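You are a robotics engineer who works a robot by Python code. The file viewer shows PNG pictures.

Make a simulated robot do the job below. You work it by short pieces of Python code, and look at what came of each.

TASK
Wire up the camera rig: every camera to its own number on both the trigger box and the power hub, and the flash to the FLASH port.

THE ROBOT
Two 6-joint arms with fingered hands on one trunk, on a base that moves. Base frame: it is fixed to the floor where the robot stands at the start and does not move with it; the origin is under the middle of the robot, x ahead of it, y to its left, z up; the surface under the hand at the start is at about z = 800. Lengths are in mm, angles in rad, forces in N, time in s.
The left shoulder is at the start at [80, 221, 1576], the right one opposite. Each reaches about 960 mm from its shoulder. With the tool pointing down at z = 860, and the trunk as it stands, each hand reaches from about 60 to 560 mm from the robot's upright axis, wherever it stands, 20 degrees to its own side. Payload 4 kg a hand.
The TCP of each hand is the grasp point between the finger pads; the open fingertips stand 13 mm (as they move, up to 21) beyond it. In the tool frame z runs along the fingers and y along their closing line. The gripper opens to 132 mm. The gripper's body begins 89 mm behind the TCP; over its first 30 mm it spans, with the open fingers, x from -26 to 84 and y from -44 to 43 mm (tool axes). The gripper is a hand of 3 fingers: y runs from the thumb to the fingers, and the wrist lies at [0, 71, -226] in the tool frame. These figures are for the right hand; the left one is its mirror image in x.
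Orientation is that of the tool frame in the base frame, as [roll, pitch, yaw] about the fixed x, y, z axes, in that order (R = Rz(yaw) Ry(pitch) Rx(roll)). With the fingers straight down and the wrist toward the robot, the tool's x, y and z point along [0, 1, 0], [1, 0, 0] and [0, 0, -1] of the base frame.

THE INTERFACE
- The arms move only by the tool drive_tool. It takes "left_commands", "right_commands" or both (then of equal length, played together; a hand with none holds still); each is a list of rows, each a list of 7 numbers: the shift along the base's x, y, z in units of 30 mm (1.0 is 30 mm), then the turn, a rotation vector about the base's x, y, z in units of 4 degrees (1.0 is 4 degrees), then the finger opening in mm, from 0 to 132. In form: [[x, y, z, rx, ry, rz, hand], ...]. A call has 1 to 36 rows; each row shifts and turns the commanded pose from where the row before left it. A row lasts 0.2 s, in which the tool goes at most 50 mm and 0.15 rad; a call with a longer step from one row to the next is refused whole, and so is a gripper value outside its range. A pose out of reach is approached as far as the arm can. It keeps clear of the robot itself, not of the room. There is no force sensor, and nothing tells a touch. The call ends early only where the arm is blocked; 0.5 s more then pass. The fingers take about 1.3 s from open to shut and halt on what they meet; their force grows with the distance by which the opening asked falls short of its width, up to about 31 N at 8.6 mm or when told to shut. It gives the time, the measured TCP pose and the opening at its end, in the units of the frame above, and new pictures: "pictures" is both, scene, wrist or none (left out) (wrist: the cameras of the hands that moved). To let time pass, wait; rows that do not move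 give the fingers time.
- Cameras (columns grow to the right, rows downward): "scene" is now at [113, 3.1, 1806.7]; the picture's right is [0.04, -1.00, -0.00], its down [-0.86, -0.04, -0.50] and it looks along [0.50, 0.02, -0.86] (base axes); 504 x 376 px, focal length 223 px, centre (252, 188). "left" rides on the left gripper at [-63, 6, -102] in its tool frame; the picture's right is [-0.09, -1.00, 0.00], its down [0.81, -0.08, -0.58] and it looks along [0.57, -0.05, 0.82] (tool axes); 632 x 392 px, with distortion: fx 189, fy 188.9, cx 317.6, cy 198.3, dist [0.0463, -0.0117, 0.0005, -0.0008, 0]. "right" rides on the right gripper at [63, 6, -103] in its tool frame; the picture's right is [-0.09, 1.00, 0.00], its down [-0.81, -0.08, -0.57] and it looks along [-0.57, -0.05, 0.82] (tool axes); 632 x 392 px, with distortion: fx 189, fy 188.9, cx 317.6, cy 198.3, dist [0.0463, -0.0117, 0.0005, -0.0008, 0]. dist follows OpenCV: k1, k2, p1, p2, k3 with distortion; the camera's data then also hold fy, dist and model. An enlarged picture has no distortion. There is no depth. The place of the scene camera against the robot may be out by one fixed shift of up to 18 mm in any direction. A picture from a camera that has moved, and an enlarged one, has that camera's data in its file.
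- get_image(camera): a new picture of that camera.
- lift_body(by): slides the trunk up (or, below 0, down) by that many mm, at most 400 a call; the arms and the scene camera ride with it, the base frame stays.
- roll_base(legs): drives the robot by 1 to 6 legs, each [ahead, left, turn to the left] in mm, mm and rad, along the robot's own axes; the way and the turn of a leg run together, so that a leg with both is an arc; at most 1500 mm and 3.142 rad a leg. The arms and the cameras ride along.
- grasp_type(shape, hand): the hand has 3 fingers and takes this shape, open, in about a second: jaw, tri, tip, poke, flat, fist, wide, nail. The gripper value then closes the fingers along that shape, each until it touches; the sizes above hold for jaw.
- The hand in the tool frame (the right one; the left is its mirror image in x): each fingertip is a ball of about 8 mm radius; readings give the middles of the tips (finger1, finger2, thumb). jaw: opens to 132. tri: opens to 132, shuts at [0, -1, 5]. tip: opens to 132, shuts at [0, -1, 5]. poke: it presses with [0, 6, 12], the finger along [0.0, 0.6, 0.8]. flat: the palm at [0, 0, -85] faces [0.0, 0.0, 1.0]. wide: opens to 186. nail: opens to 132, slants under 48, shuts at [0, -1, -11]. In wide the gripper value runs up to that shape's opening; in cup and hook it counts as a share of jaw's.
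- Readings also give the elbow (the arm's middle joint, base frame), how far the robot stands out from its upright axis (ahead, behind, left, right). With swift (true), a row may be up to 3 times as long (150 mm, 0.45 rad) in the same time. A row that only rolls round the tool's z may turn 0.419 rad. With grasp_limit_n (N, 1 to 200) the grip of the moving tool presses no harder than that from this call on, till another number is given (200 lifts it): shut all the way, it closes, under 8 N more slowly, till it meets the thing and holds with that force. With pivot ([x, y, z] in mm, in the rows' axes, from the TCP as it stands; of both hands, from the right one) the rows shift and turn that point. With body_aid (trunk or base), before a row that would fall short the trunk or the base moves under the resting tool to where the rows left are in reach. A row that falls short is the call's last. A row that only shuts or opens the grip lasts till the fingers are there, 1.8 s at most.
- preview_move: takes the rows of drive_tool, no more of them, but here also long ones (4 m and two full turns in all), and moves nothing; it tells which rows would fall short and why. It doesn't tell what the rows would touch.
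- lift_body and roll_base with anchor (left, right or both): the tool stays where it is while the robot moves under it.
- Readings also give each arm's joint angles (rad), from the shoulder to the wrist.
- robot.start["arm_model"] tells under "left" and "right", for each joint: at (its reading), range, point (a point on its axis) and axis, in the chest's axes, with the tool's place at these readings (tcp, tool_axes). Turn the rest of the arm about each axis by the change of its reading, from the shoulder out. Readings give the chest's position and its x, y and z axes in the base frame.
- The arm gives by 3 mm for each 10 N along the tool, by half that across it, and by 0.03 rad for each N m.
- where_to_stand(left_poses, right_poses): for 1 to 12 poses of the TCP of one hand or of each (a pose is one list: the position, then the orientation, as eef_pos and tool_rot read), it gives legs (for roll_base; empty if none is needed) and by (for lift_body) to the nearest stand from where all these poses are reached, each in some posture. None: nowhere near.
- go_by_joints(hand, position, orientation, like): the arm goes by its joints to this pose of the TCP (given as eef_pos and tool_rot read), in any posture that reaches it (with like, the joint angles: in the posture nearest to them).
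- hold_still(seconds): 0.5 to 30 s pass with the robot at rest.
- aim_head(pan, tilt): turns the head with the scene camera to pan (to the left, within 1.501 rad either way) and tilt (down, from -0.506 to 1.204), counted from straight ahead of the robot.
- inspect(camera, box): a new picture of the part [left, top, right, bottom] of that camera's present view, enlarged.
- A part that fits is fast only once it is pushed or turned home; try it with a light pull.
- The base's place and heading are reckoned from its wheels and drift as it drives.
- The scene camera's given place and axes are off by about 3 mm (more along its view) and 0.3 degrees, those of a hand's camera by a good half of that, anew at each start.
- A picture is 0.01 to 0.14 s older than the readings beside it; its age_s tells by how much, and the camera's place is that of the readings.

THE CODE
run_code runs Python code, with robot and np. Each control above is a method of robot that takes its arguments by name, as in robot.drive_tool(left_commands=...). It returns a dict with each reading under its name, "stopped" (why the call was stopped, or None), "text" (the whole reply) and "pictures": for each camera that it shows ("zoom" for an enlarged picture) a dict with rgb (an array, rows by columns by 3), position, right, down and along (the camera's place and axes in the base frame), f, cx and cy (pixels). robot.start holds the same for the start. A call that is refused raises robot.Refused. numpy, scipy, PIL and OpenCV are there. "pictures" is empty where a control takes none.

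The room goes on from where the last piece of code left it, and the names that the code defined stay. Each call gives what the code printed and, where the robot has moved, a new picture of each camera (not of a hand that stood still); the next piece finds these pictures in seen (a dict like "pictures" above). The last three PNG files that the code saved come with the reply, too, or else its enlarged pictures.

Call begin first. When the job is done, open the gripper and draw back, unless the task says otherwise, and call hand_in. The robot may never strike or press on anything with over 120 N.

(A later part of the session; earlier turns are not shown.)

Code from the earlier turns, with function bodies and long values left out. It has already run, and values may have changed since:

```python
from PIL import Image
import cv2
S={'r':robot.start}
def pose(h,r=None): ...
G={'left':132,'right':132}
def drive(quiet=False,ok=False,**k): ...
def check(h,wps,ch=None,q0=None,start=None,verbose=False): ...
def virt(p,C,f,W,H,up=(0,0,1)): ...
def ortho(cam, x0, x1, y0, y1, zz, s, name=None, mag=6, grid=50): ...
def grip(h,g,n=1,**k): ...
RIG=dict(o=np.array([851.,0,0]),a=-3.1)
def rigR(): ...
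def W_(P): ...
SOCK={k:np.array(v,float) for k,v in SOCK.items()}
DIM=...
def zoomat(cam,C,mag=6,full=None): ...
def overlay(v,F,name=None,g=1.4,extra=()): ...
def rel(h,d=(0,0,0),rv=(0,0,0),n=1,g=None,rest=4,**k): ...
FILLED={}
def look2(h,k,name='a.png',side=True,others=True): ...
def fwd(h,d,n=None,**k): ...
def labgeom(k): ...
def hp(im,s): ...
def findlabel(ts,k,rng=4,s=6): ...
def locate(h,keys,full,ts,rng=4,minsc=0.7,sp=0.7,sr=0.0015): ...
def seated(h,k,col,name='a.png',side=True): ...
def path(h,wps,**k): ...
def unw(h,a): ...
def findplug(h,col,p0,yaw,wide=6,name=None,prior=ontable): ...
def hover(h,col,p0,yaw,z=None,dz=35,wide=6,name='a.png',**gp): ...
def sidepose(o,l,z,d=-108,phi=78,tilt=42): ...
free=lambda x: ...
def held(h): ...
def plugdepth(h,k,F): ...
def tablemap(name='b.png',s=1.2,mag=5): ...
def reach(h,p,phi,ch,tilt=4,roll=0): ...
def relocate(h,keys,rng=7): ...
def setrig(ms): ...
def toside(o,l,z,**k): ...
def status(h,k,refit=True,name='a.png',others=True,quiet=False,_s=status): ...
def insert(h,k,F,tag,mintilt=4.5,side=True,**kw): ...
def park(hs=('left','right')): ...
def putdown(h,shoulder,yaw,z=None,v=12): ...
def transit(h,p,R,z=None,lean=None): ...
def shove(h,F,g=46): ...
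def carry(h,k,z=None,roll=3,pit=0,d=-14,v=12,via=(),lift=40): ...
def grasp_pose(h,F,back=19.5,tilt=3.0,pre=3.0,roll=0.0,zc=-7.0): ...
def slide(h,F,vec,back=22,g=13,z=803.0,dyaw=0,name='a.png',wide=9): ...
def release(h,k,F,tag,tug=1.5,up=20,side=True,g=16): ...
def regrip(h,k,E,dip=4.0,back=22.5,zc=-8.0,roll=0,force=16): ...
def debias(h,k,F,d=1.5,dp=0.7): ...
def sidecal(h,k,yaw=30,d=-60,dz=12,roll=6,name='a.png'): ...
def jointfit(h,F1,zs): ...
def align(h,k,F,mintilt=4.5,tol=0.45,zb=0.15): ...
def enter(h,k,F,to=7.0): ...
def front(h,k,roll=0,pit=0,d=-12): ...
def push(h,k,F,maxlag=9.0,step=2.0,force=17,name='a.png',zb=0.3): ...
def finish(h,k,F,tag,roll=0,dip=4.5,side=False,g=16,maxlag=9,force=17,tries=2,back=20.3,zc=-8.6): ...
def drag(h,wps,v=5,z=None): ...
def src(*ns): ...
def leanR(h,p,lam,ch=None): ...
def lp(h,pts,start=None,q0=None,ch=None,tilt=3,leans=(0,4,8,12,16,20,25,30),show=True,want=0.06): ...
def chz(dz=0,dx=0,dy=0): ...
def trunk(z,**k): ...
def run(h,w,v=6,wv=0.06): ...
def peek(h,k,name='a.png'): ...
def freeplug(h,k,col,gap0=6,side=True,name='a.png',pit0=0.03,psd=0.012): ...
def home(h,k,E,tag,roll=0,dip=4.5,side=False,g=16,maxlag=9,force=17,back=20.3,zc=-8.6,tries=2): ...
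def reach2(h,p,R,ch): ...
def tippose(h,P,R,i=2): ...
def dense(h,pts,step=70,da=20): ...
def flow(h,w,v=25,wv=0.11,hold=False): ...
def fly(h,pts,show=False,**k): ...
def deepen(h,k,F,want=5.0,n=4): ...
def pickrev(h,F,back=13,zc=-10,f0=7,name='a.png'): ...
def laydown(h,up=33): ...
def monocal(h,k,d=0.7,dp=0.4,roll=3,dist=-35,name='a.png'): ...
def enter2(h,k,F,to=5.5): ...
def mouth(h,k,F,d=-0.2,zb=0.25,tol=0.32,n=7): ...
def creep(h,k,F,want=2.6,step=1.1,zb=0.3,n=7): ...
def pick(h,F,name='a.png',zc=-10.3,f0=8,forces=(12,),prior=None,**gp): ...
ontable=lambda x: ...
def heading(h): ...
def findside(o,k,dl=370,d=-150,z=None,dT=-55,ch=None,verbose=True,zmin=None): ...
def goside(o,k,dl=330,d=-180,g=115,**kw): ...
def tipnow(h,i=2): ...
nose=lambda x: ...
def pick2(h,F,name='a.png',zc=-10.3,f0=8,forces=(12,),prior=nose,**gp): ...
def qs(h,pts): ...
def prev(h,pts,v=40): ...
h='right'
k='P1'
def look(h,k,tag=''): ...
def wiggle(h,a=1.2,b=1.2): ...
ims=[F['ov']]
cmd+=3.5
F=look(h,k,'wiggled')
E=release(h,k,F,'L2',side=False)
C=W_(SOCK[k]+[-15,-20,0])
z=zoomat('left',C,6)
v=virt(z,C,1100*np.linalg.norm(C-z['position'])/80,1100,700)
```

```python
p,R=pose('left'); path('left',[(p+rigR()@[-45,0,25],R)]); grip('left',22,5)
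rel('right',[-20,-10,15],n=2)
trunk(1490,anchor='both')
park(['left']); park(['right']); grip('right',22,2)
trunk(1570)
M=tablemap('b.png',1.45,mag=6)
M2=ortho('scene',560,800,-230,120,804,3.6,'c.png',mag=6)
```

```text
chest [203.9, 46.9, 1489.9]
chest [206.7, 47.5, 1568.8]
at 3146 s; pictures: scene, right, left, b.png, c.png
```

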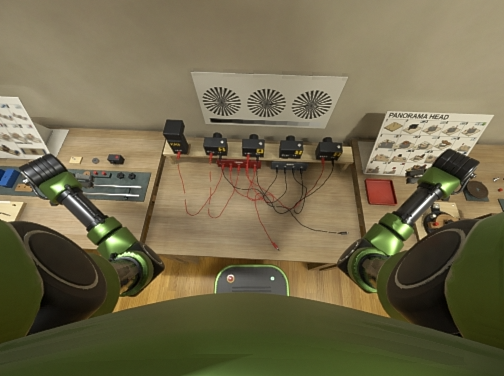

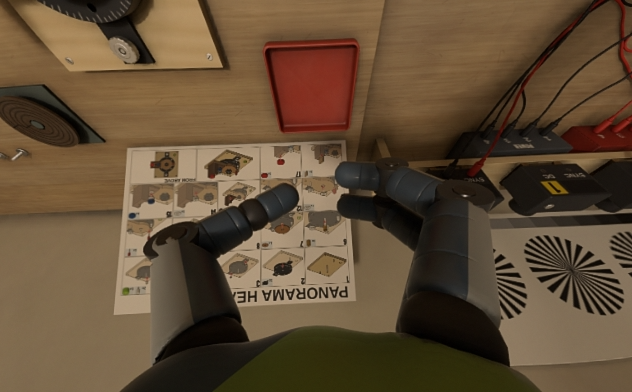

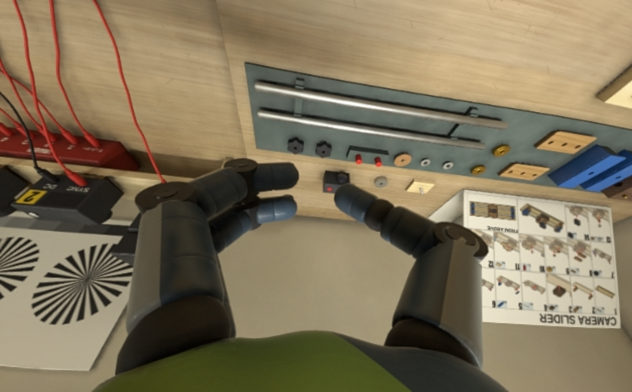

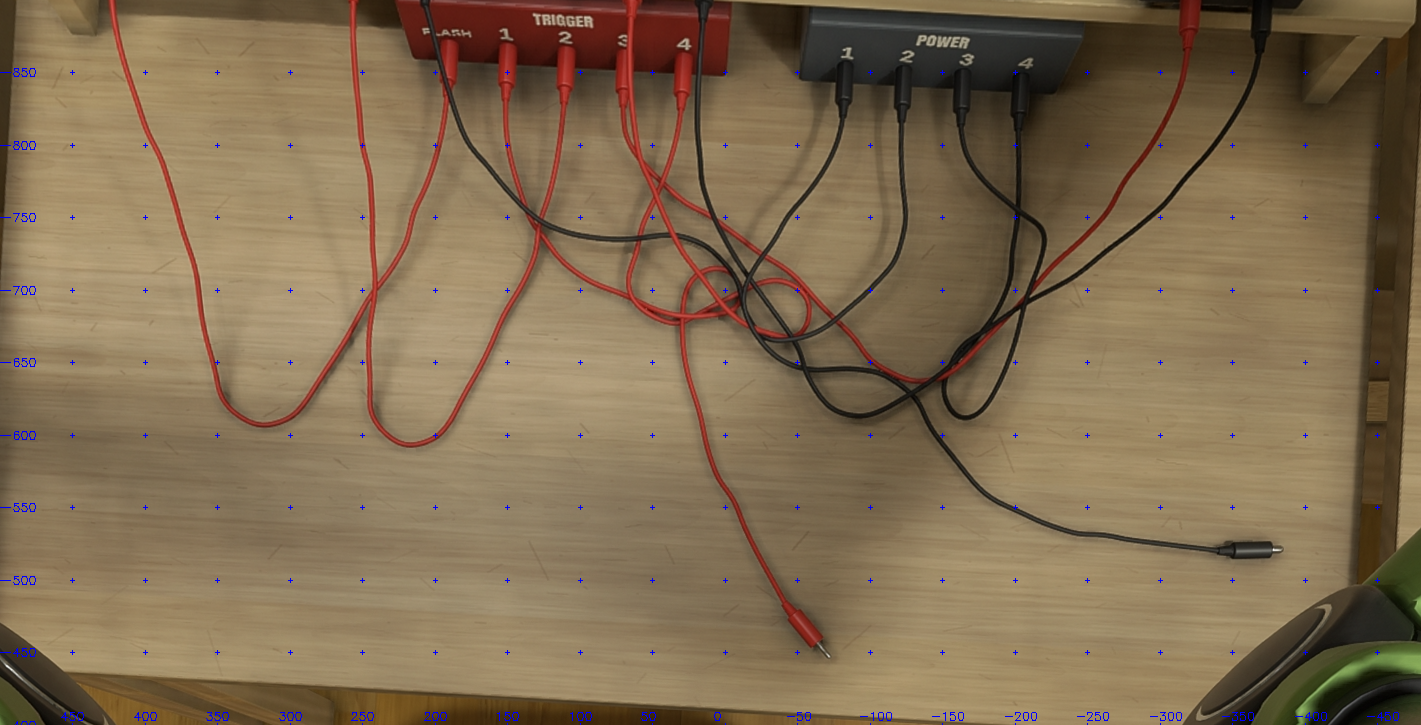

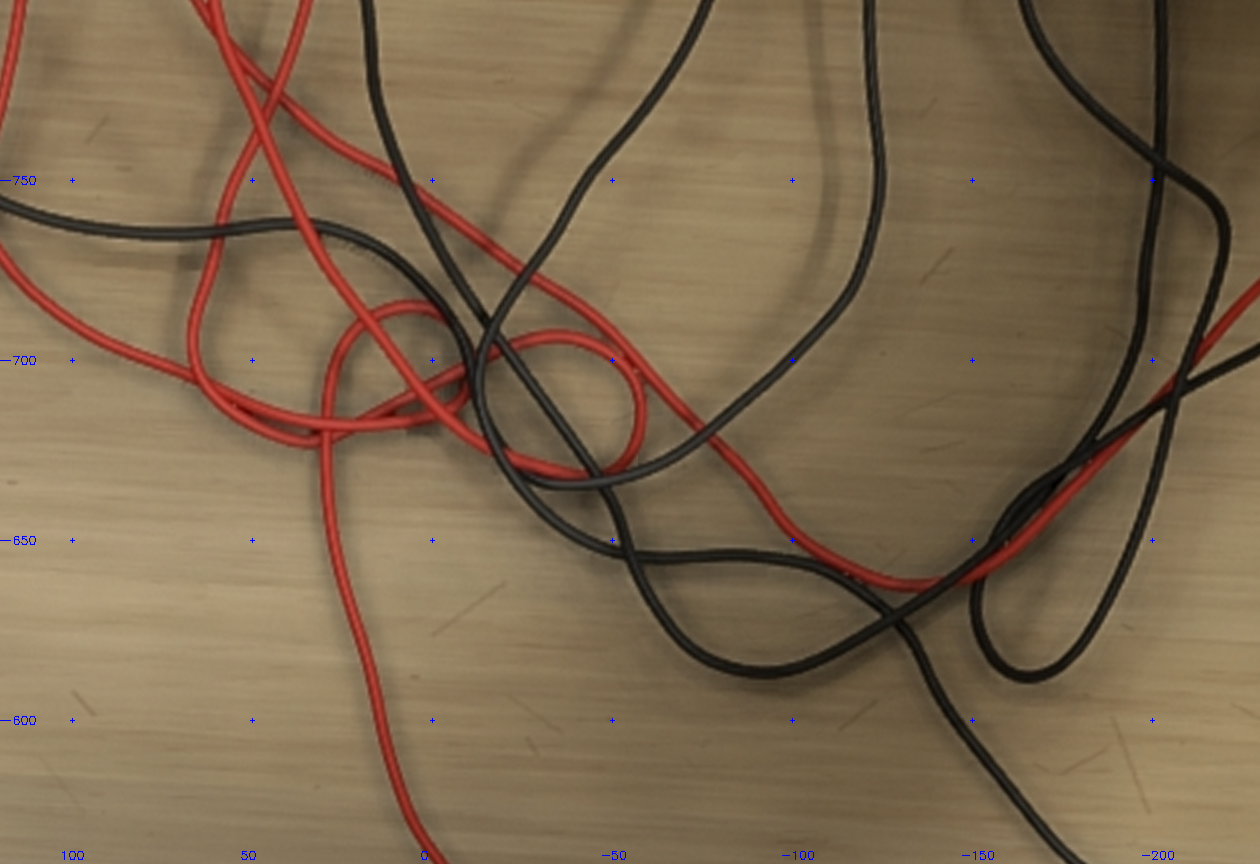

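```python
h='right'; k='1D'
fly(h,[(580,-450,960,-50,10),(522,-366,845,-89,3)],show=True)
F=findplug(h,'black',[521,-377],-89,wide=9,name='c.png'); F['yaw']=unw(h,F['yaw']); print(F['p'],F['yaw'],F['n']); assert F['n']>150
p,R=grasp_pose(h,F,back=14,tilt=1.5,pre=.5); print(check(h,[(p+[0,0,14],R)]),check(h,[(p+[0,0,14],R),(p-[0,0,4],R)]),S['r']['chest position'])
Fb=pick(h,F,back=14,tilt=1.5,pre=0.5)
```

```text
lean/marg/elbow 0/0.52/e1.7 0/0.42/e1.7 0/0.30/e1.6 0/0.19/e1.5 0/0.13/e1.4 0/0.11/e1.3
black shoulder [ 519.84 -381.28  805.78] yaw -89.0 pit -0.0 n 185/220 sd [0.02 0.04 0.04] {0: (29, -0.01), 1: (48, -0.04), 2: (58, -0.07), 3: (8, -0.11), 4: (0, -0.35), 5: (18, -0.02), 6: (24, 0.07)}
[ 519.84 -381.28  805.78] -88.98290033934727 185
{'q': array([ 0.53,  0.06,  0.  ,  1.14, -0.38, -1.79, -0.52]), 'marg': np.float64(0.166), 'err': np.float64(0.0), 'minw': np.float64(1.79)} {'q': array([ 0.53,  0.09,  0.  ,  1.05, -0.37, -1.73, -0.5 ]), 'marg': np.float64(0.166), 'err': np.float64(0.0), 'minw': np.float64(1.73)} [204.2, 47.7, 1568.9]
above [-11.74  -1.19  -3.33] [ 519.16 -381.11  805.78] 136
down [-14.65  -0.96  -7.36] 164 zmid -7.8
gaps [9.1, 8.2, 6.8]
  in tool [-16.47  -2.19  -6.62] yaw -4.9 dip -3.9 tip [-25.41  -2.96  -7.24] n 105 | world [ 515.69 -382.56  816.29] -93.3 5.6
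  zmid -5.5
at 3162 s; pictures: scene, right, c.png, a.png
```

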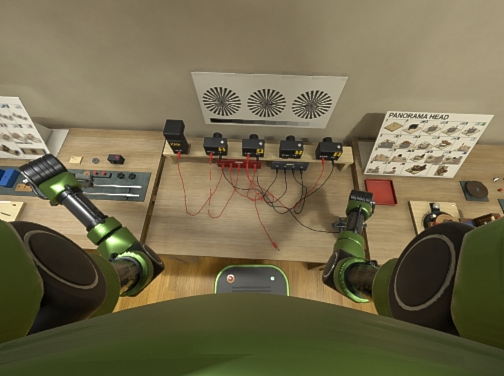

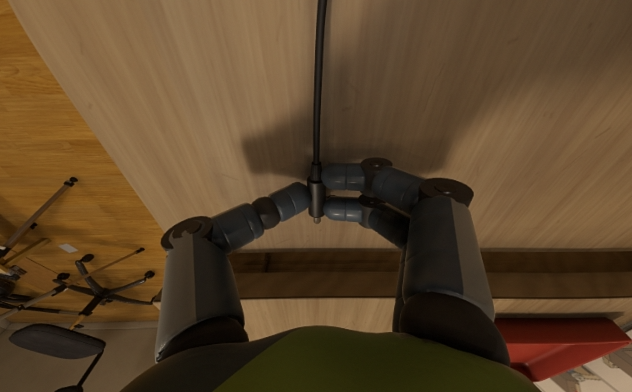

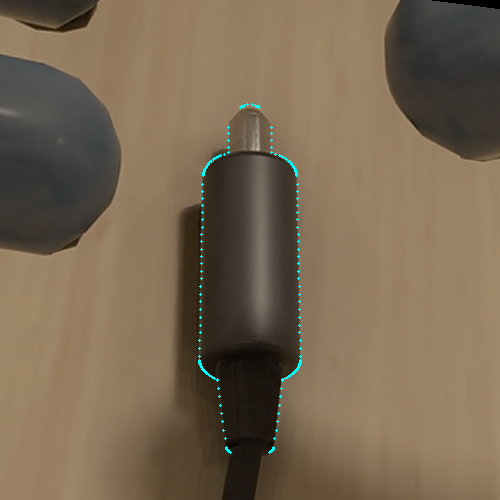

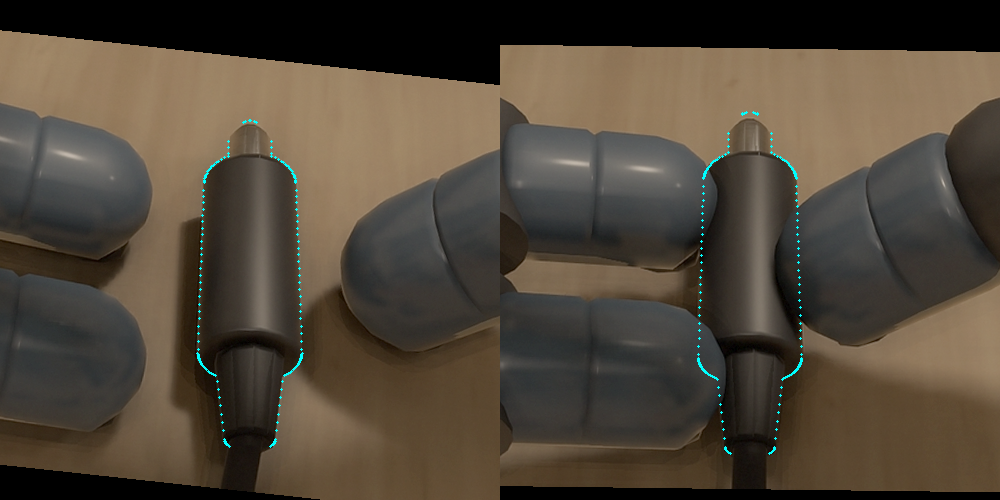

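```python
fly(h,[(525,-310,812,-78,1.5),(545,-265,812,-55,1.5),(575,-250,810,-38,1.5)],v=8,hold=True,show=True)
p,R=pose(h); rel(h,[0,0,800.5-p[2]],n=3); grip(h,15,4)
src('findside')
print(findside('left',k,330,-180))
M2=ortho('scene',460,800,-350,120,804,2.6,'c.png',mag=6)
```

```text
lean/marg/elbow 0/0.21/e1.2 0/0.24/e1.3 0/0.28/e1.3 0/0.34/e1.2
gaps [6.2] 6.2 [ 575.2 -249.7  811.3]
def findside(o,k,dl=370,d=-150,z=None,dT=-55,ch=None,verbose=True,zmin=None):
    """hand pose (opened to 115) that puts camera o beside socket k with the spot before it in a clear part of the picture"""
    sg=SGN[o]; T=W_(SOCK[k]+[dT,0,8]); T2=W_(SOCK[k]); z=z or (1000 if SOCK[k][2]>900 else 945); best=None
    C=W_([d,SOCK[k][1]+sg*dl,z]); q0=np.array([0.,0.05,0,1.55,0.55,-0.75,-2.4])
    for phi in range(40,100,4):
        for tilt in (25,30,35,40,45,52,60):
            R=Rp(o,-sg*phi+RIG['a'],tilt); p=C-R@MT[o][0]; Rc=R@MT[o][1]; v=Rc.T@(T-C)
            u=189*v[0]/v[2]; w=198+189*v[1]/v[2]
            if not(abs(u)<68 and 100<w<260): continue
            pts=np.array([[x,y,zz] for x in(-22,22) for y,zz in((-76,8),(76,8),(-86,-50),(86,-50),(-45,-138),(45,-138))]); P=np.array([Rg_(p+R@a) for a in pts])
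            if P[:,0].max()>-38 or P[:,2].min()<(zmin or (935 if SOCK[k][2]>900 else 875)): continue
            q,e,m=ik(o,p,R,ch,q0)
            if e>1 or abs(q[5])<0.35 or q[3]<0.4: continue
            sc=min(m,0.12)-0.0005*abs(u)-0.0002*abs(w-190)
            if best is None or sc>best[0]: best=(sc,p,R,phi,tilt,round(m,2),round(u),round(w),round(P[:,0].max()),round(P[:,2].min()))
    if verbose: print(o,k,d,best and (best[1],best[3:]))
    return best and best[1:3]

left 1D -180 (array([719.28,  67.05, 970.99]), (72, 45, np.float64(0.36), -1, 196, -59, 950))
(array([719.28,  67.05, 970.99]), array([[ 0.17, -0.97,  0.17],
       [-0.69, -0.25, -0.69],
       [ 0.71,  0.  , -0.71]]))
at 3171 s; pictures: scene, right, c.png
```

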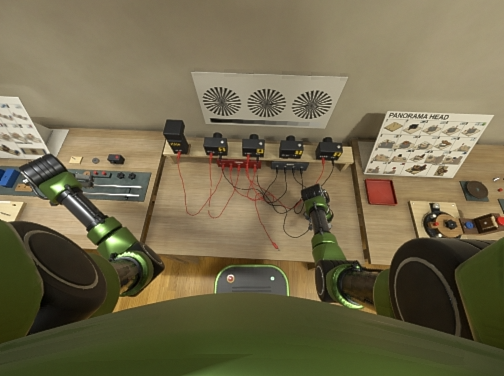

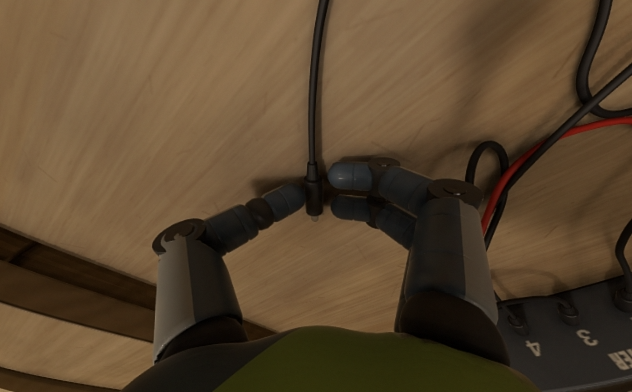

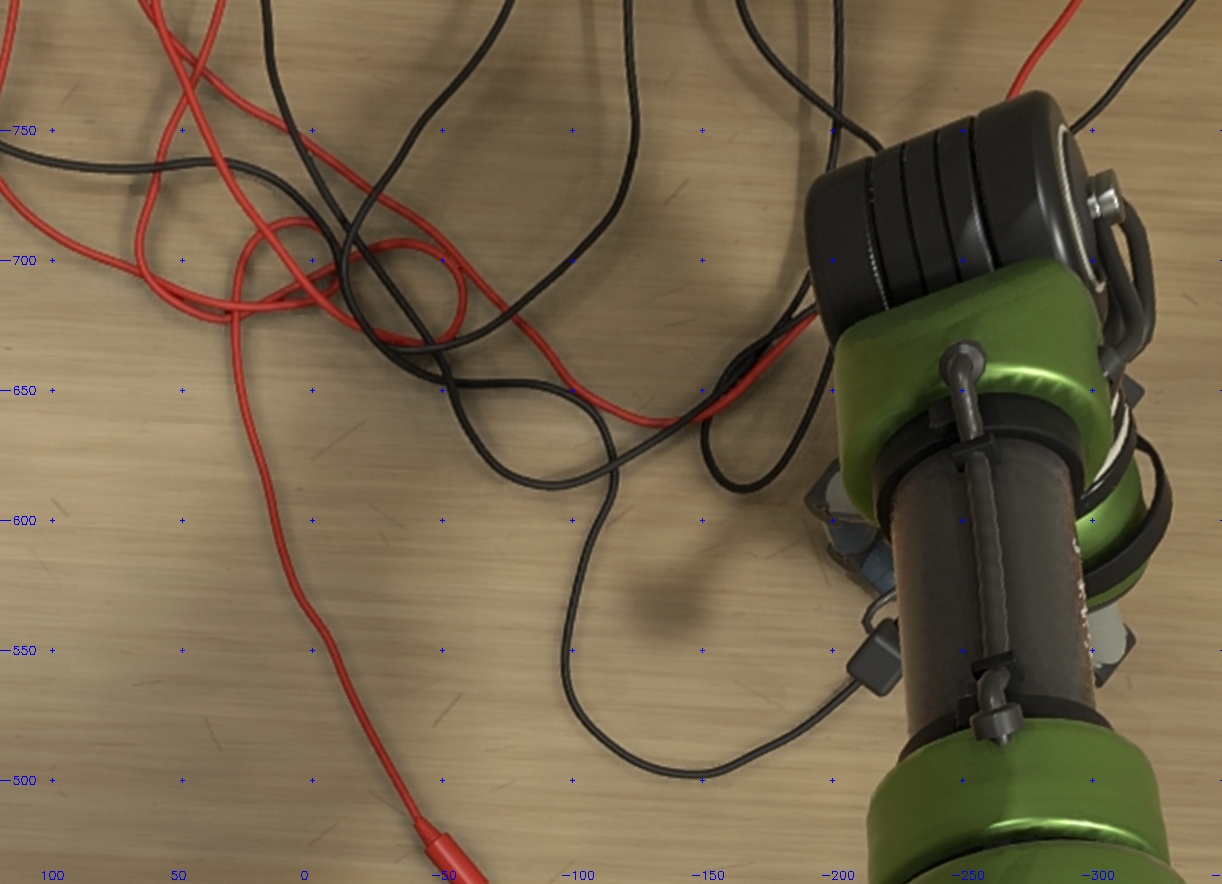

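```python
goside('left',k); print(S['r']['left_joint angles'])
grip(h,22,3)
F=findplug(h,'black',[586,-260],-40,wide=6,name='c.png'); print(F['p'],F['yaw'],F['n'],F['a']); assert F['n']>120
Fb=pick(h,F,back=14.6,tilt=2.5,pre=1,zc=-11)
```

```text
left 1D -180 (array([719.28,  67.05, 970.99]), (72, 45, np.float64(0.36), -1, 196, -59, 950))
[-0.178, -0.113, 0.0, 1.616, 0.435, -0.565, -2.66]
black shoulder [ 584.63 -261.86  805.77] yaw -40.8 pit -0.0 n 141/188 sd [0.05 0.04 0.04] {0: (30, -0.16), 1: (42, -0.06), 2: (30, -0.14), 3: (3, -0.12), 4: (0, -0.31), 5: (16, -0.03), 6: (20, 0.02)}
[ 584.63 -261.86  805.77] -40.775910930611786 141 [-14.94  -2.94  -6.54]
above [-13.81  -1.66  -1.01] [ 586.07 -260.61  805.8 ] 171
down [-14.15  -0.81  -6.48] 164 zmid -7.1
gaps [10.3, 8.6, 7.4]
  in tool [-16.14  -2.06  -6.48] yaw -3.2 dip -2.9 tip [-25.12  -2.56  -6.93] n 107 | world [ 584.59 -264.01  814.1 ] -43.2 5.3
  zmid -5.7
at 3192 s; pictures: scene, right, left, c.png, a.png
```

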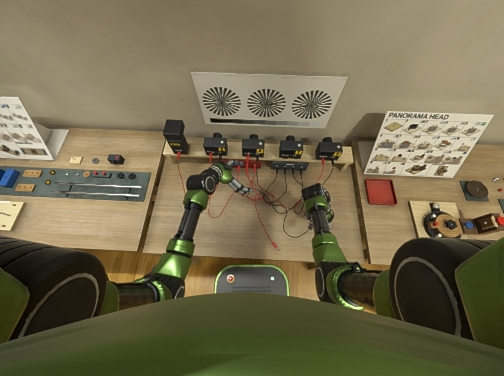

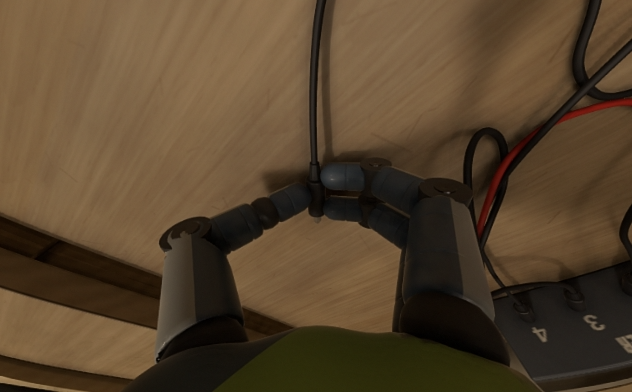

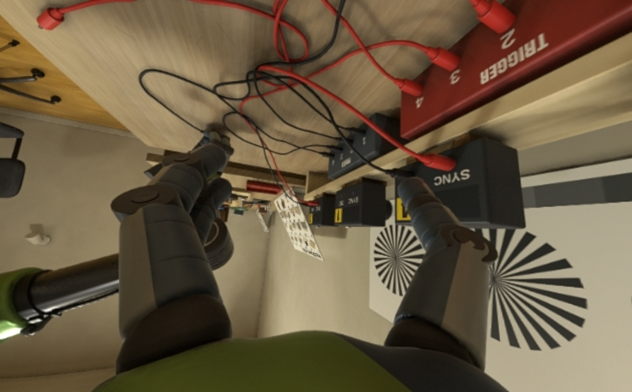

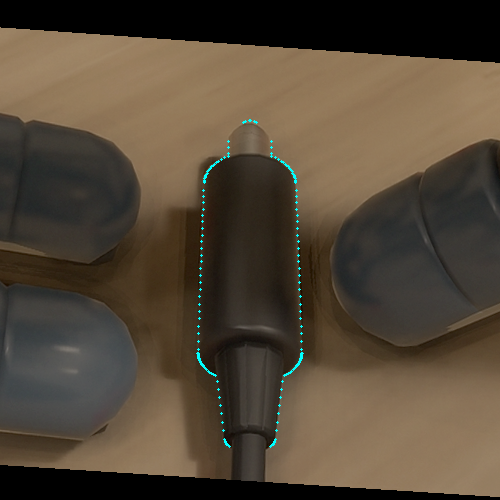

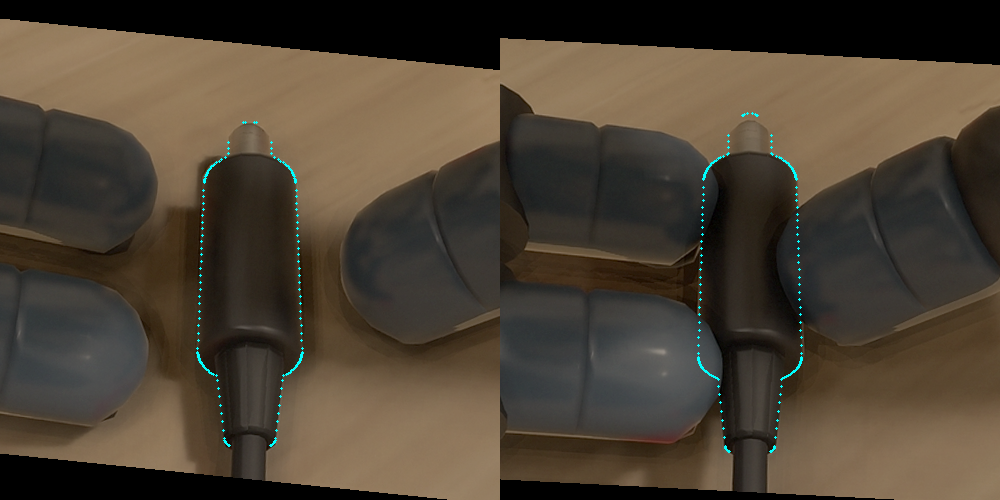

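```python
fly(h,[(590,-215,832,-20,2),(640,-180,868,-4,2)],v=12,hold=True,show=True)
trunk(1490,anchor='both'); print(S['r']['right_finger_gap']); held(h)
fly(h,[(700,-165,903,0,2),(755,-158,925,2,2)],v=12,hold=True,show=True)
F=sidecal(h,k,yaw=22,d=-50,dz=8,roll=3); print(S['r']['right_finger_gap'])
```

```text
lean/marg/elbow 0/0.40/e1.3 0/0.42/e1.3 0/0.43/e1.4 0/0.45/e1.4
gaps [7.3] 7.3 [ 640.7 -180.4  867.2]
chest [204.8, 47.1, 1493.1]
7.3
lean/marg/elbow 0/0.26/e1.6 0/0.25/e1.6 0/0.26/e1.5
gaps [7.5] 7.5 [ 754.3 -157.6  923.8]
  in tool [-14.76  -1.77  -6.89] yaw -2.5 dip 3.9 tip [-23.73  -2.16  -6.28] n 102 | world [ 784.47 -144.11  935.22] 19.3 -6.4
  depth corr [ 1.09  1.55 -0.13]
1D tip(d,l,z) [-48.48  16.2    8.01] yaw 22.8 pit -5.4 n 103 side 38 | mono [-49.11  15.93   8.81] -6.3 | slip [-0.71 -0.07  0.93] rings 1D 1S 1d 1s p4 3s 1
hold [-15.47  -1.83  -5.97] dip 2.9
7.5
at 3206 s; pictures: scene, right, a.png
```

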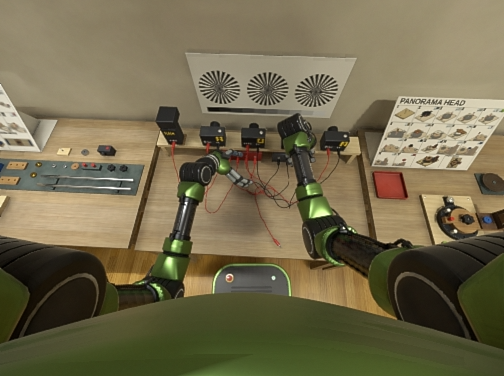

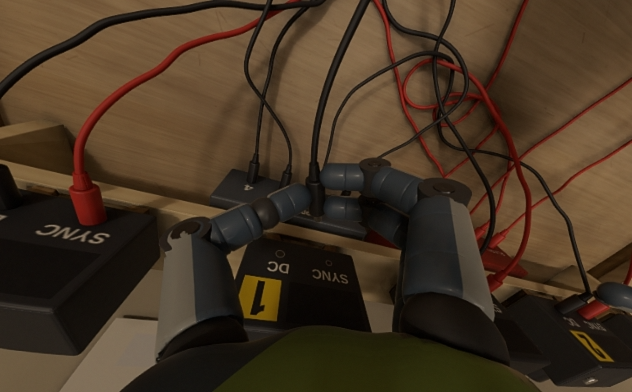

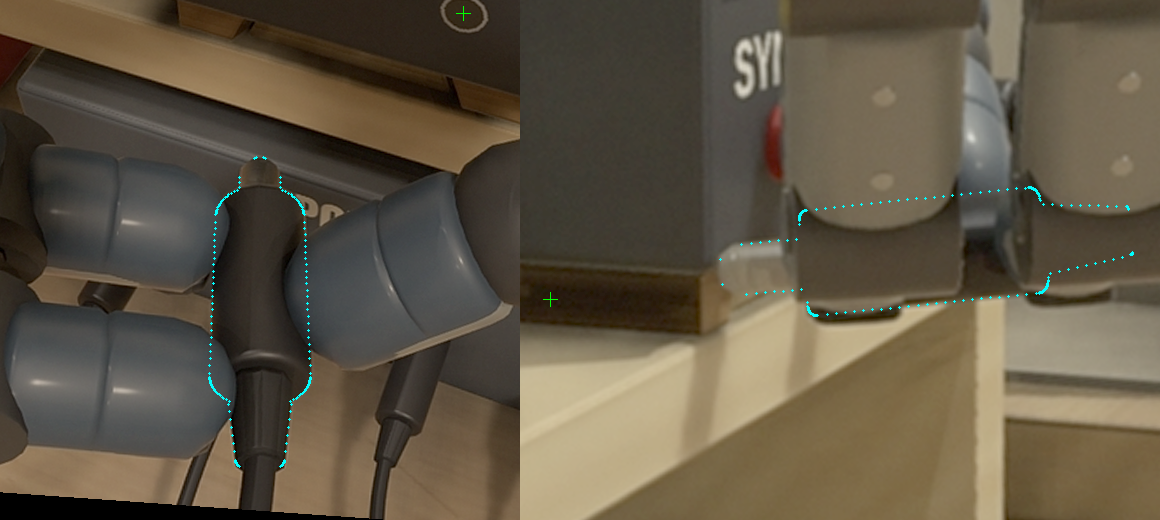

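```python
F=front(h,k); F=align(h,k,F,mintilt=-0.5); print(S['r']['right_finger_gap'],S['r']['right_joint angles'])
F=mouth(h,k,F,n=5); F=creep(h,k,F); print(S['r']['right_finger_gap'])
```

```text
1D [-10.62   1.86  -0.85] y0.1 p-0.3 6
dip 2.9, plug pitch 0.0
1D [-2.14 -0.43 -0.02] y0.1 p0.1 4
7.3 [-0.173, 0.414, 0.0, 1.21, -0.702, -1.689, -1.426]
1D [-0.14 -0.03  0.67] y0.1 p0.1 5
1D [-0.36  0.14  0.1 ] y0.1 p0.2 4
hand [-0.36  0.14  0.1 ] plug depth -0.5 yaw -0.1 pit -0.1 n 69 grip 7.2
hand [0.54 0.24 0.15] plug depth 0.4 yaw -0.4 pit 0.1 n 78 grip 7.2
hand [ 1.47  0.57 -0.29] plug depth 1.0 yaw -1.2 pit 0.0 n 69 grip 7.3
hand [1.98 0.05 0.14] plug depth 1.7 yaw -0.1 pit 0.4 n 75 grip 7.3
hand [2.7  0.35 0.31] plug depth 2.3 yaw -0.8 pit -0.0 n 79 grip 7.3
hand [3.69 0.17 0.58] plug depth 3.2 yaw -0.2 pit 0.3 n 79 grip 7.3
7.3
at 3219 s; pictures: scene, right, a.png
```

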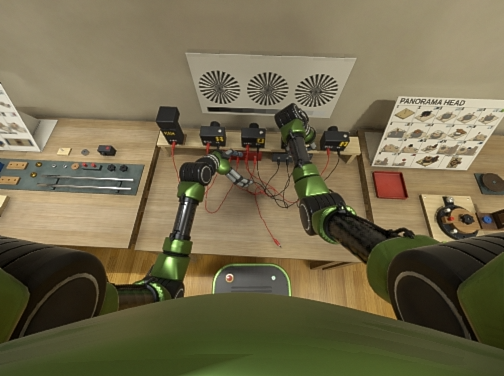

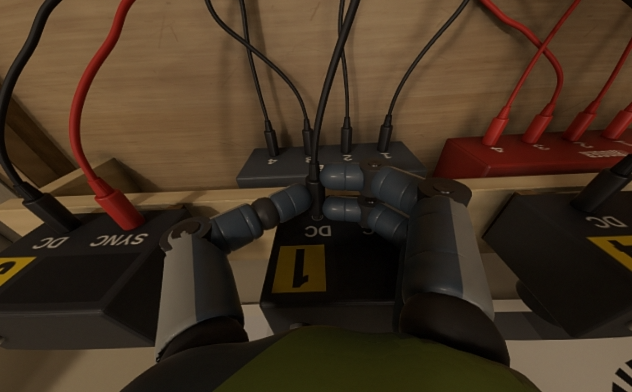

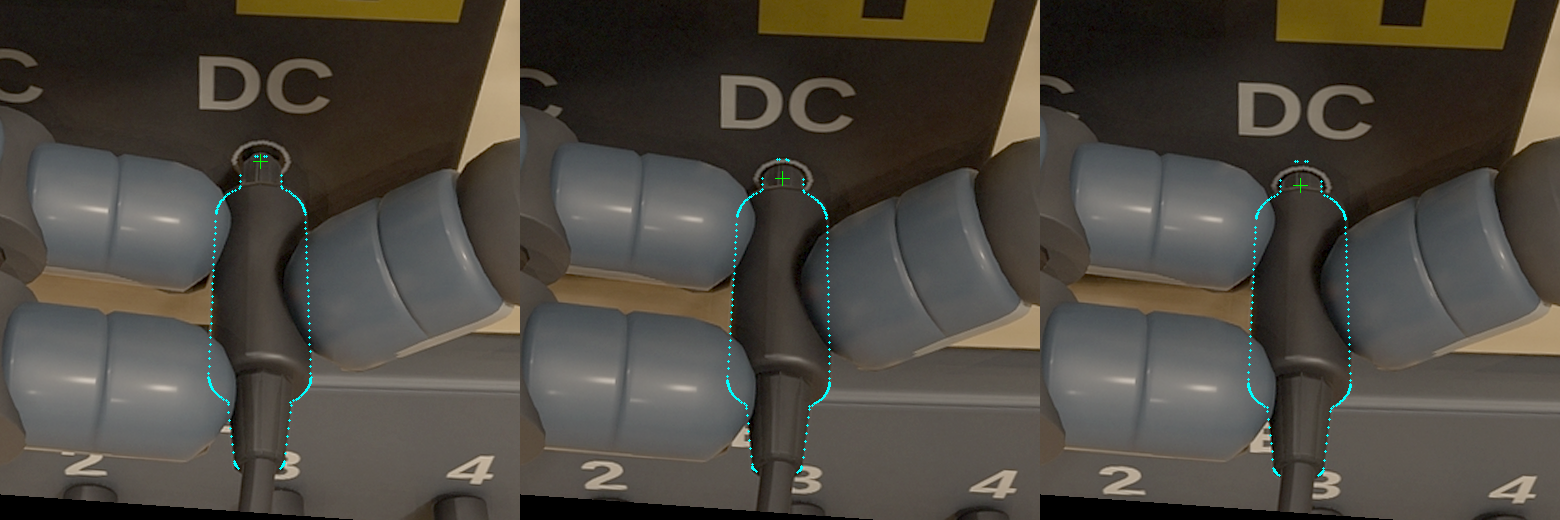

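```python
F=deepen(h,k,F,4.6,n=3); print(F['cmd'],F['tip'])
```

```text
hand [ 4.53 -0.13  0.55] plug depth 3.9 yaw 0.2 pit 0.3 n 78 grip 7.3
hand [ 4.99 -0.31  0.74] plug depth 4.3 yaw 0.7 pit 0.2 n 79 grip 7.3
hand [ 5.69 -0.35  0.89] plug depth 4.7 yaw 1.2 pit 0.2 n 79 grip 7.3
9.041207936372837 [ 5.69 -0.35  0.89]
at 3223 s; pictures: scene, a.png
```

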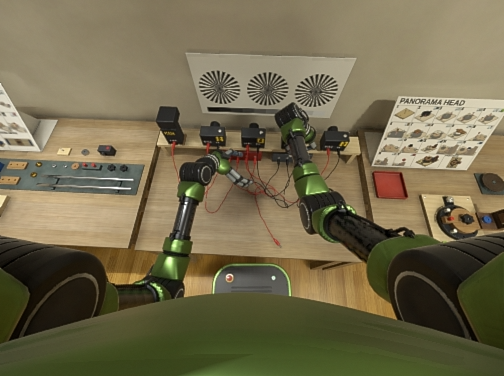

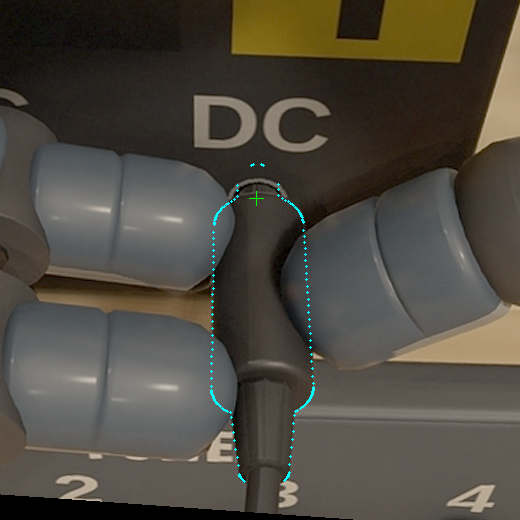

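```python
E=finish(h,k,F,'L2',roll=0,dip=3,side=False,back=21.3,zc=-7.8,tries=1)
print(FILLED)
```

```text
plug [-4.24 -0.26 -0.07] yaw 1.0 pit 1.9 n 149
hold [-21.35  -1.56  -6.49] gap 4.5
1D [ 4.68  0.45 -0.06] y0.0 p-0.3 2
cmd 6.7 hand [ 5.04  0.28 -0.49] gap 4.4 yaw -0.8 n 62 grip 4.1
cmd 8.7 hand [ 5.48 -0.33 -0.17] gap 3.9 yaw 0.1 n 52 grip 4.1
cmd 10.7 hand [ 8.25 -0.18 -0.05] gap 1.3 yaw -0.2 n 50 grip 4.1
cmd 12.7 hand [10.09 -0.17 -0.15] gap -0.7 yaw -0.0 n 54 grip 4.1
home
after light pull, hand [ 9.67 -0.19 -0.03]
1D shoulder [ 0.64 -0.06  0.09] yaw -0.4 pit 1.7 n 138 1d p3 p4
{'TF': 'A', 'FS': 'A', '2S': 'B', 'T1': 'D', 'T2': 'B', 'T3': 'E', 'T4': 'C', '4S': 'C', 'P4': 'R1', '3S': 'E', 'P3': 'R2', '3D': 'R2', '4D': 'R1', '2D': 'L1', 'P2': 'L1', 'P1': 'L2', '1D': 'L2'}
at 3246 s; pictures: scene, right, a.png
```

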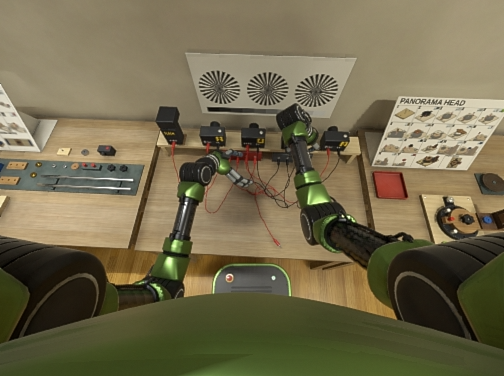

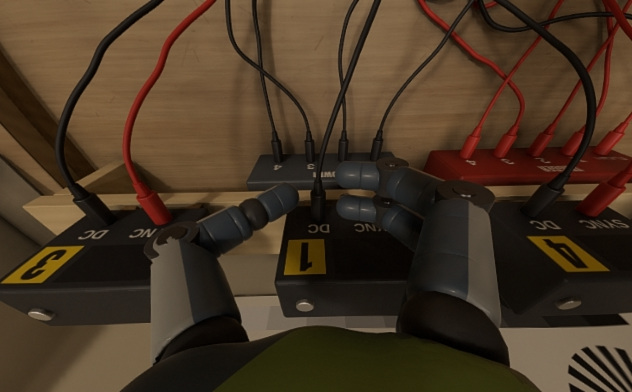

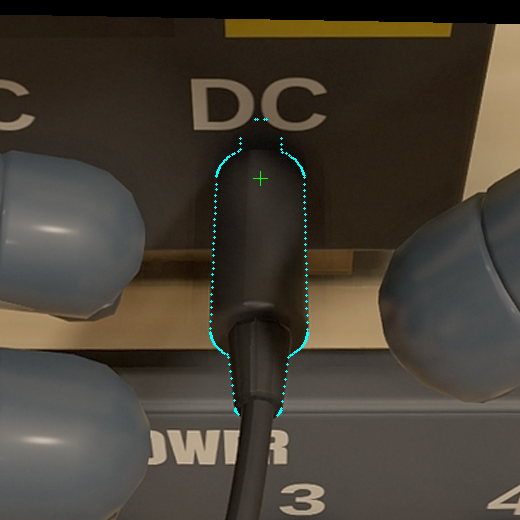

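```python
rel(h,rigR()@[-45,0,30],n=4)
def sideshot(o,k,W=700,H=460,fov=70,gain=1.5,off=(-14,0,0)):
    C=W_(SOCK[k]+np.array(off)); z=zoomat(o,C,6); v=virt(z,C,W*np.linalg.norm(C-z['position'])/fov,W,H); im=np.clip(v['rgb']*gain,0,255).astype(np.uint8).copy(); cv2.putText(im,k,(8,24),0,0.8,(0,255,255),2); return im
Image.fromarray(np.hstack([sideshot('left','1D'),sideshot('left','3S')])).save('a.png')
```

```text
at 3248 s; pictures: scene, right, a.png
```

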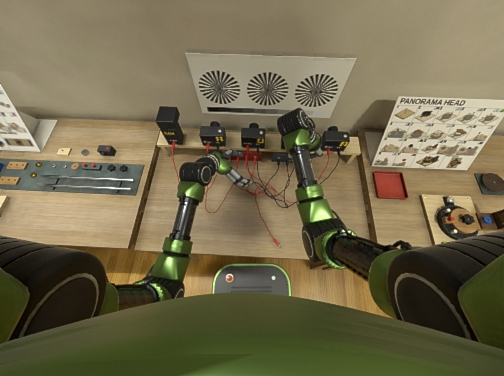

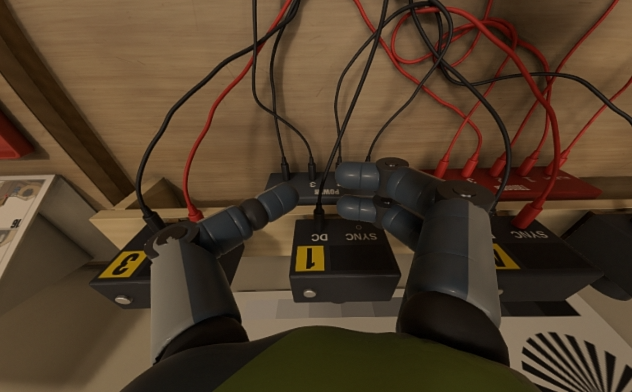

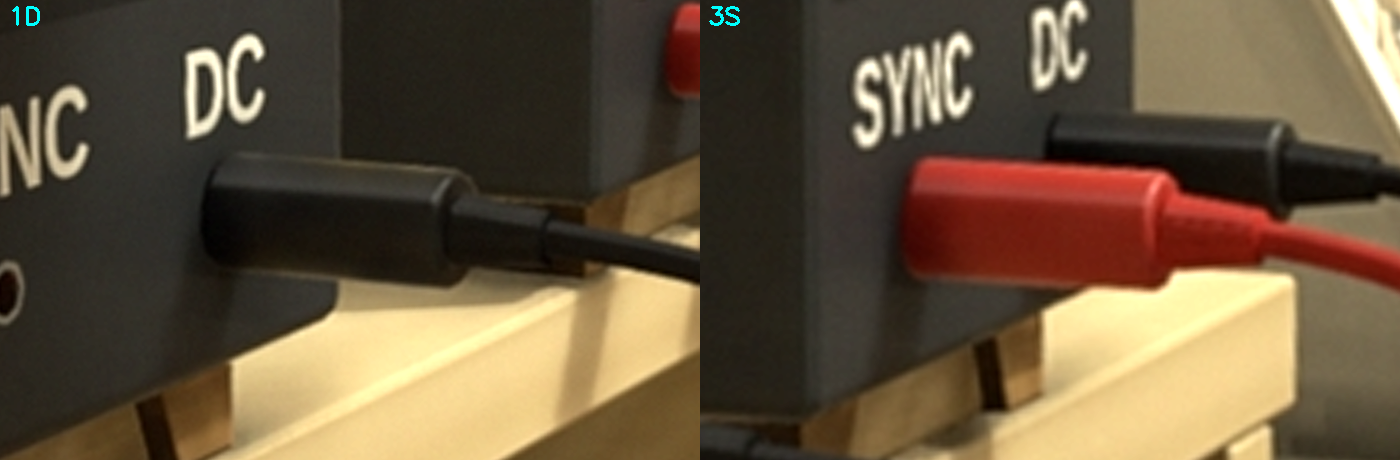

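```python
rel('right',[-40,0,10],n=2); park(['right'])
p,R=pose('left'); path('left',[(p+rigR()@[-45,0,15],R)]); grip('left',22,5)
trunk(1540,anchor='left')
fly('left',[(660,90,960,-30,20),(690,40,915,-5,3)],show=True)
o=ortho('left',610,770,-90,110,808,5.5,'c.png',mag=3,grid=20)
```

```text
chest [204.7, 46.9, 1535.9]
lean/marg/elbow 0/0.66/e1.8 0/0.61/e1.8 0/0.52/e1.8 0/0.29/e1.6 0/0.15/e1.2
at 3266 s; pictures: scene, right, left, c.png
```

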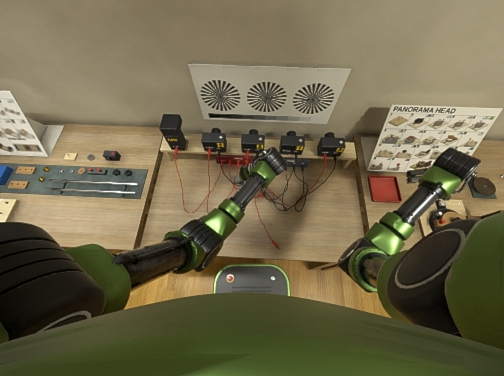

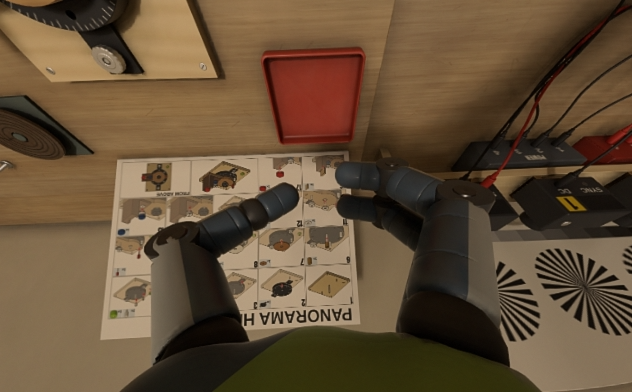

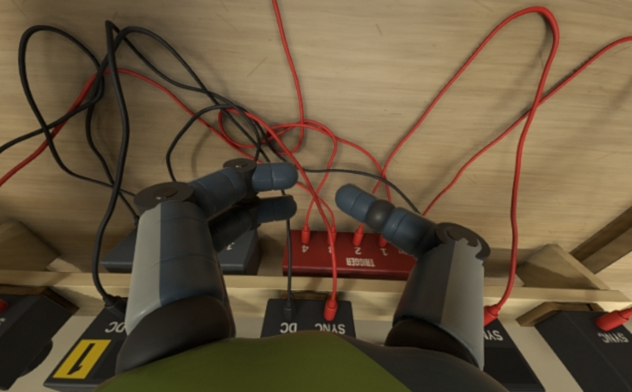

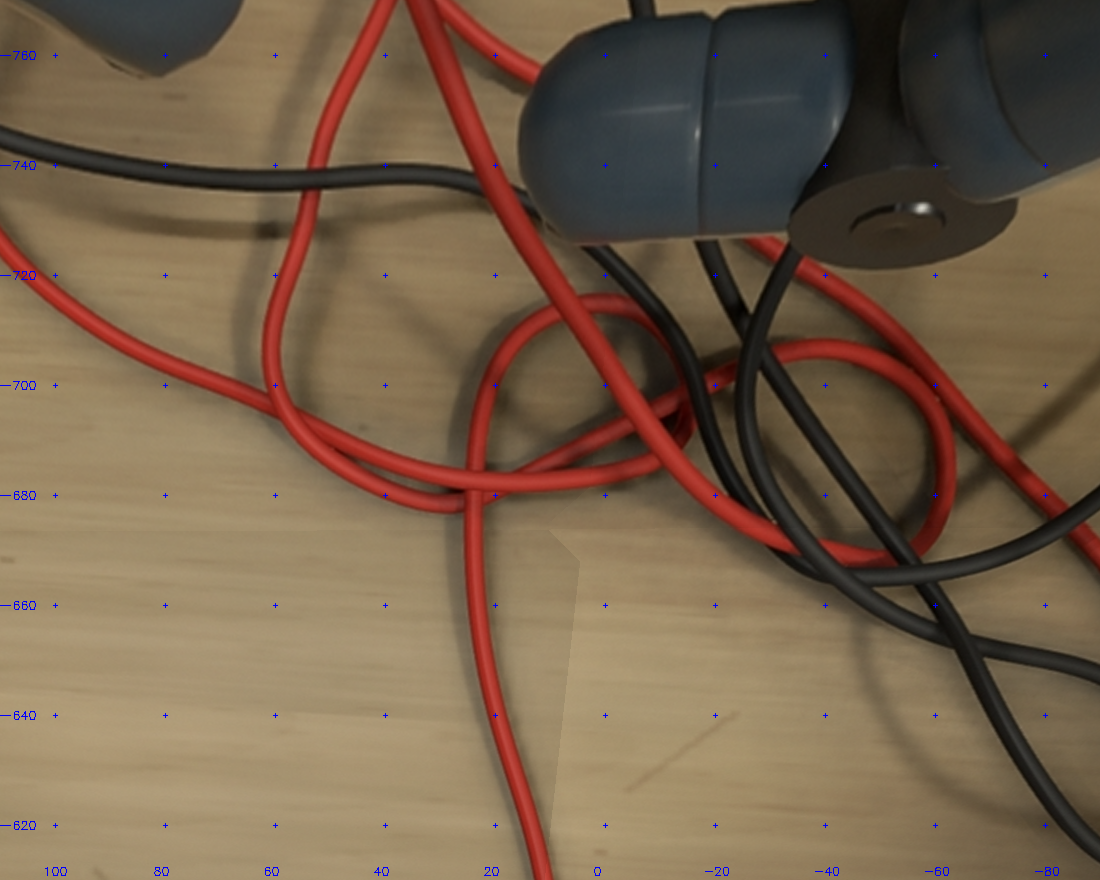

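```python
fly('left',[(640,120,960,0,10)]); park(['left']); trunk(1580)
h='right'; k='1S'; print(DIM)
fly(h,[(580,-350,980,-70,10),(510,-120,900,-125,3),(468,-56,845,-140,3)],show=True)
F=findplug(h,'red',[457,-65],-140,wide=9,name='c.png'); F['yaw']=unw(h,F['yaw']); print(F['p'],F['yaw'],F['n'])
p,R=grasp_pose(h,F,back=13,tilt=1.5,pre=.5); print(check(h,[(p+[0,0,14],R)]),check(h,[(p+[0,0,14],R),(p-[0,0,4],R)]),S['r']['chest position'])
prev(h,[(467,-57,797,-140,1.5),(467,-57,811,-140,1.5),(480,-140,811,-130,1.5),(505,-240,811,-122,1.5)])
```

```text
chest [205.7, 47.0, 1581.4]
{'red': {'R': 5.85, 'L': 26.5, 'f': 1.0, 'rp': 1.72, 'Lp': 13.1, 'rt': 0.7, 'lt': 1.8, 'r1': 3.92, 'r2': 2.72, 'Ls': 9.7}, 'black': {'R': 5.8, 'L': 26.3, 'f': 1.0, 'rp': 2.75, 'Lp': 9.0, 'rt': 1.4, 'lt': 1.5, 'r1': 3.85, 'r2': 2.65, 'Ls': 9.6}}
lean/marg/elbow 0/0.45/e1.7 0/0.27/e1.7 0/0.09/e1.7 12/0.07/e1.8 20/0.09/e1.9 20/0.08/e1.9 16/0.09/e1.8 8/0.12/e1.7 0/0.18/e1.6 0/0.32/e1.5
red shoulder [455.02 -67.71 805.8 ] yaw -140.7 pit 0.1 n 230/230 sd [0.03 0.03 0.04] {0: (50, -0.03), 1: (54, 0.04), 2: (58, 0.01), 3: (16, -0.05), 4: (10, 0.07), 5: (18, -0.03), 6: (24, 0.03)}
[455.02 -67.71 805.8 ] -140.68154593598896 230
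{'q': array([-0.26, -0.24,  0.  ,  1.41,  0.61, -1.53,  1.  ]), 'marg': np.float64(0.428), 'err': np.float64(0.0), 'minw': np.float64(1.53)} {'q': array([-0.26, -0.22,  0.  ,  1.32,  0.61, -1.49,  0.97]), 'marg': np.float64(0.428), 'err': np.float64(0.0), 'minw': np.float64(1.49)} [204.4, 48.9, 1581.1]
11 every row is in reach
right fingertips at the last pose, as now bent (base frame): [[527.0, -240.0, 822.0], [514.0, -260.0, 823.0], [487.0, -229.0, 823.0]]
at 3286 s; pictures: scene, right, left, c.png
```

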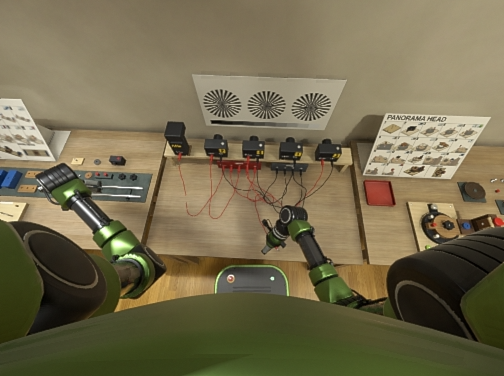

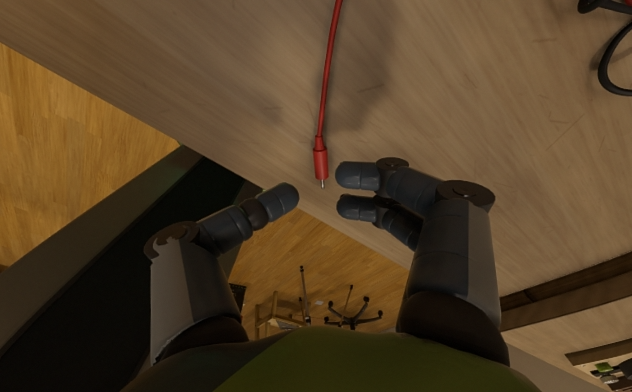

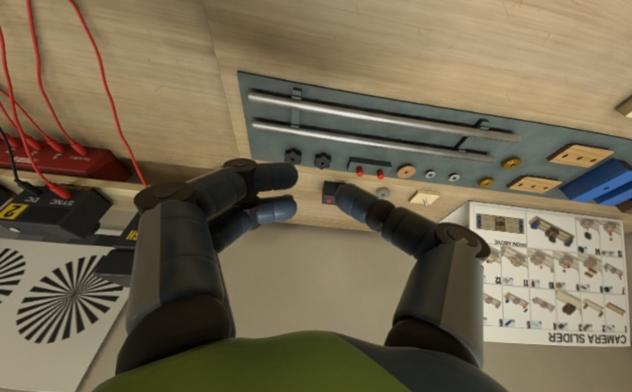

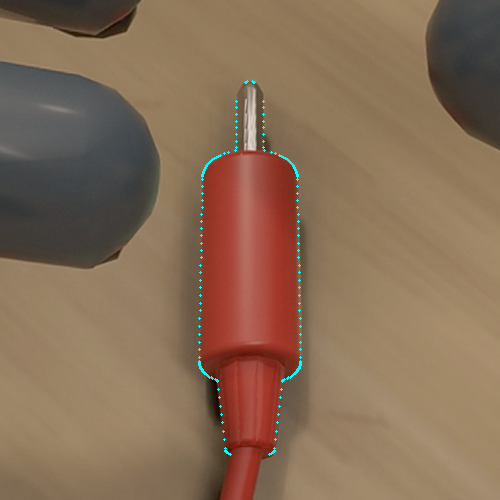

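```python
Fb=pick(h,F,back=13,tilt=1.5,pre=0.5,zc=-11)
fly(h,[(500,-140,811,-137,1.5),(500,-188,811,-131,1.5)],v=6,hold=True,show=True)
M2=ortho('scene',480,860,-220,200,804,2.8,'c.png',mag=6)
```

```text
above [-12.97  -0.72  -2.12] [457.1  -69.26 805.77] 203
down [-13.23  -0.95  -7.02] 200 zmid -7.4
gaps [9.4, 9.0, 7.8]
  in tool [-14.01  -1.07  -7.13] yaw -1.2 dip 0.5 tip [-27.1   -1.33  -7.02] n 122 | world [455.68 -68.12 816.77] -141.3 1.2
  zmid -7.2
lean/marg/elbow 0/0.37/e1.4 0/0.30/e1.3 0/0.21/e1.3
gaps [7.8] 7.8 [ 500.6 -187.7  810. ]
at 3302 s; pictures: scene, right, a.png, c.png
```

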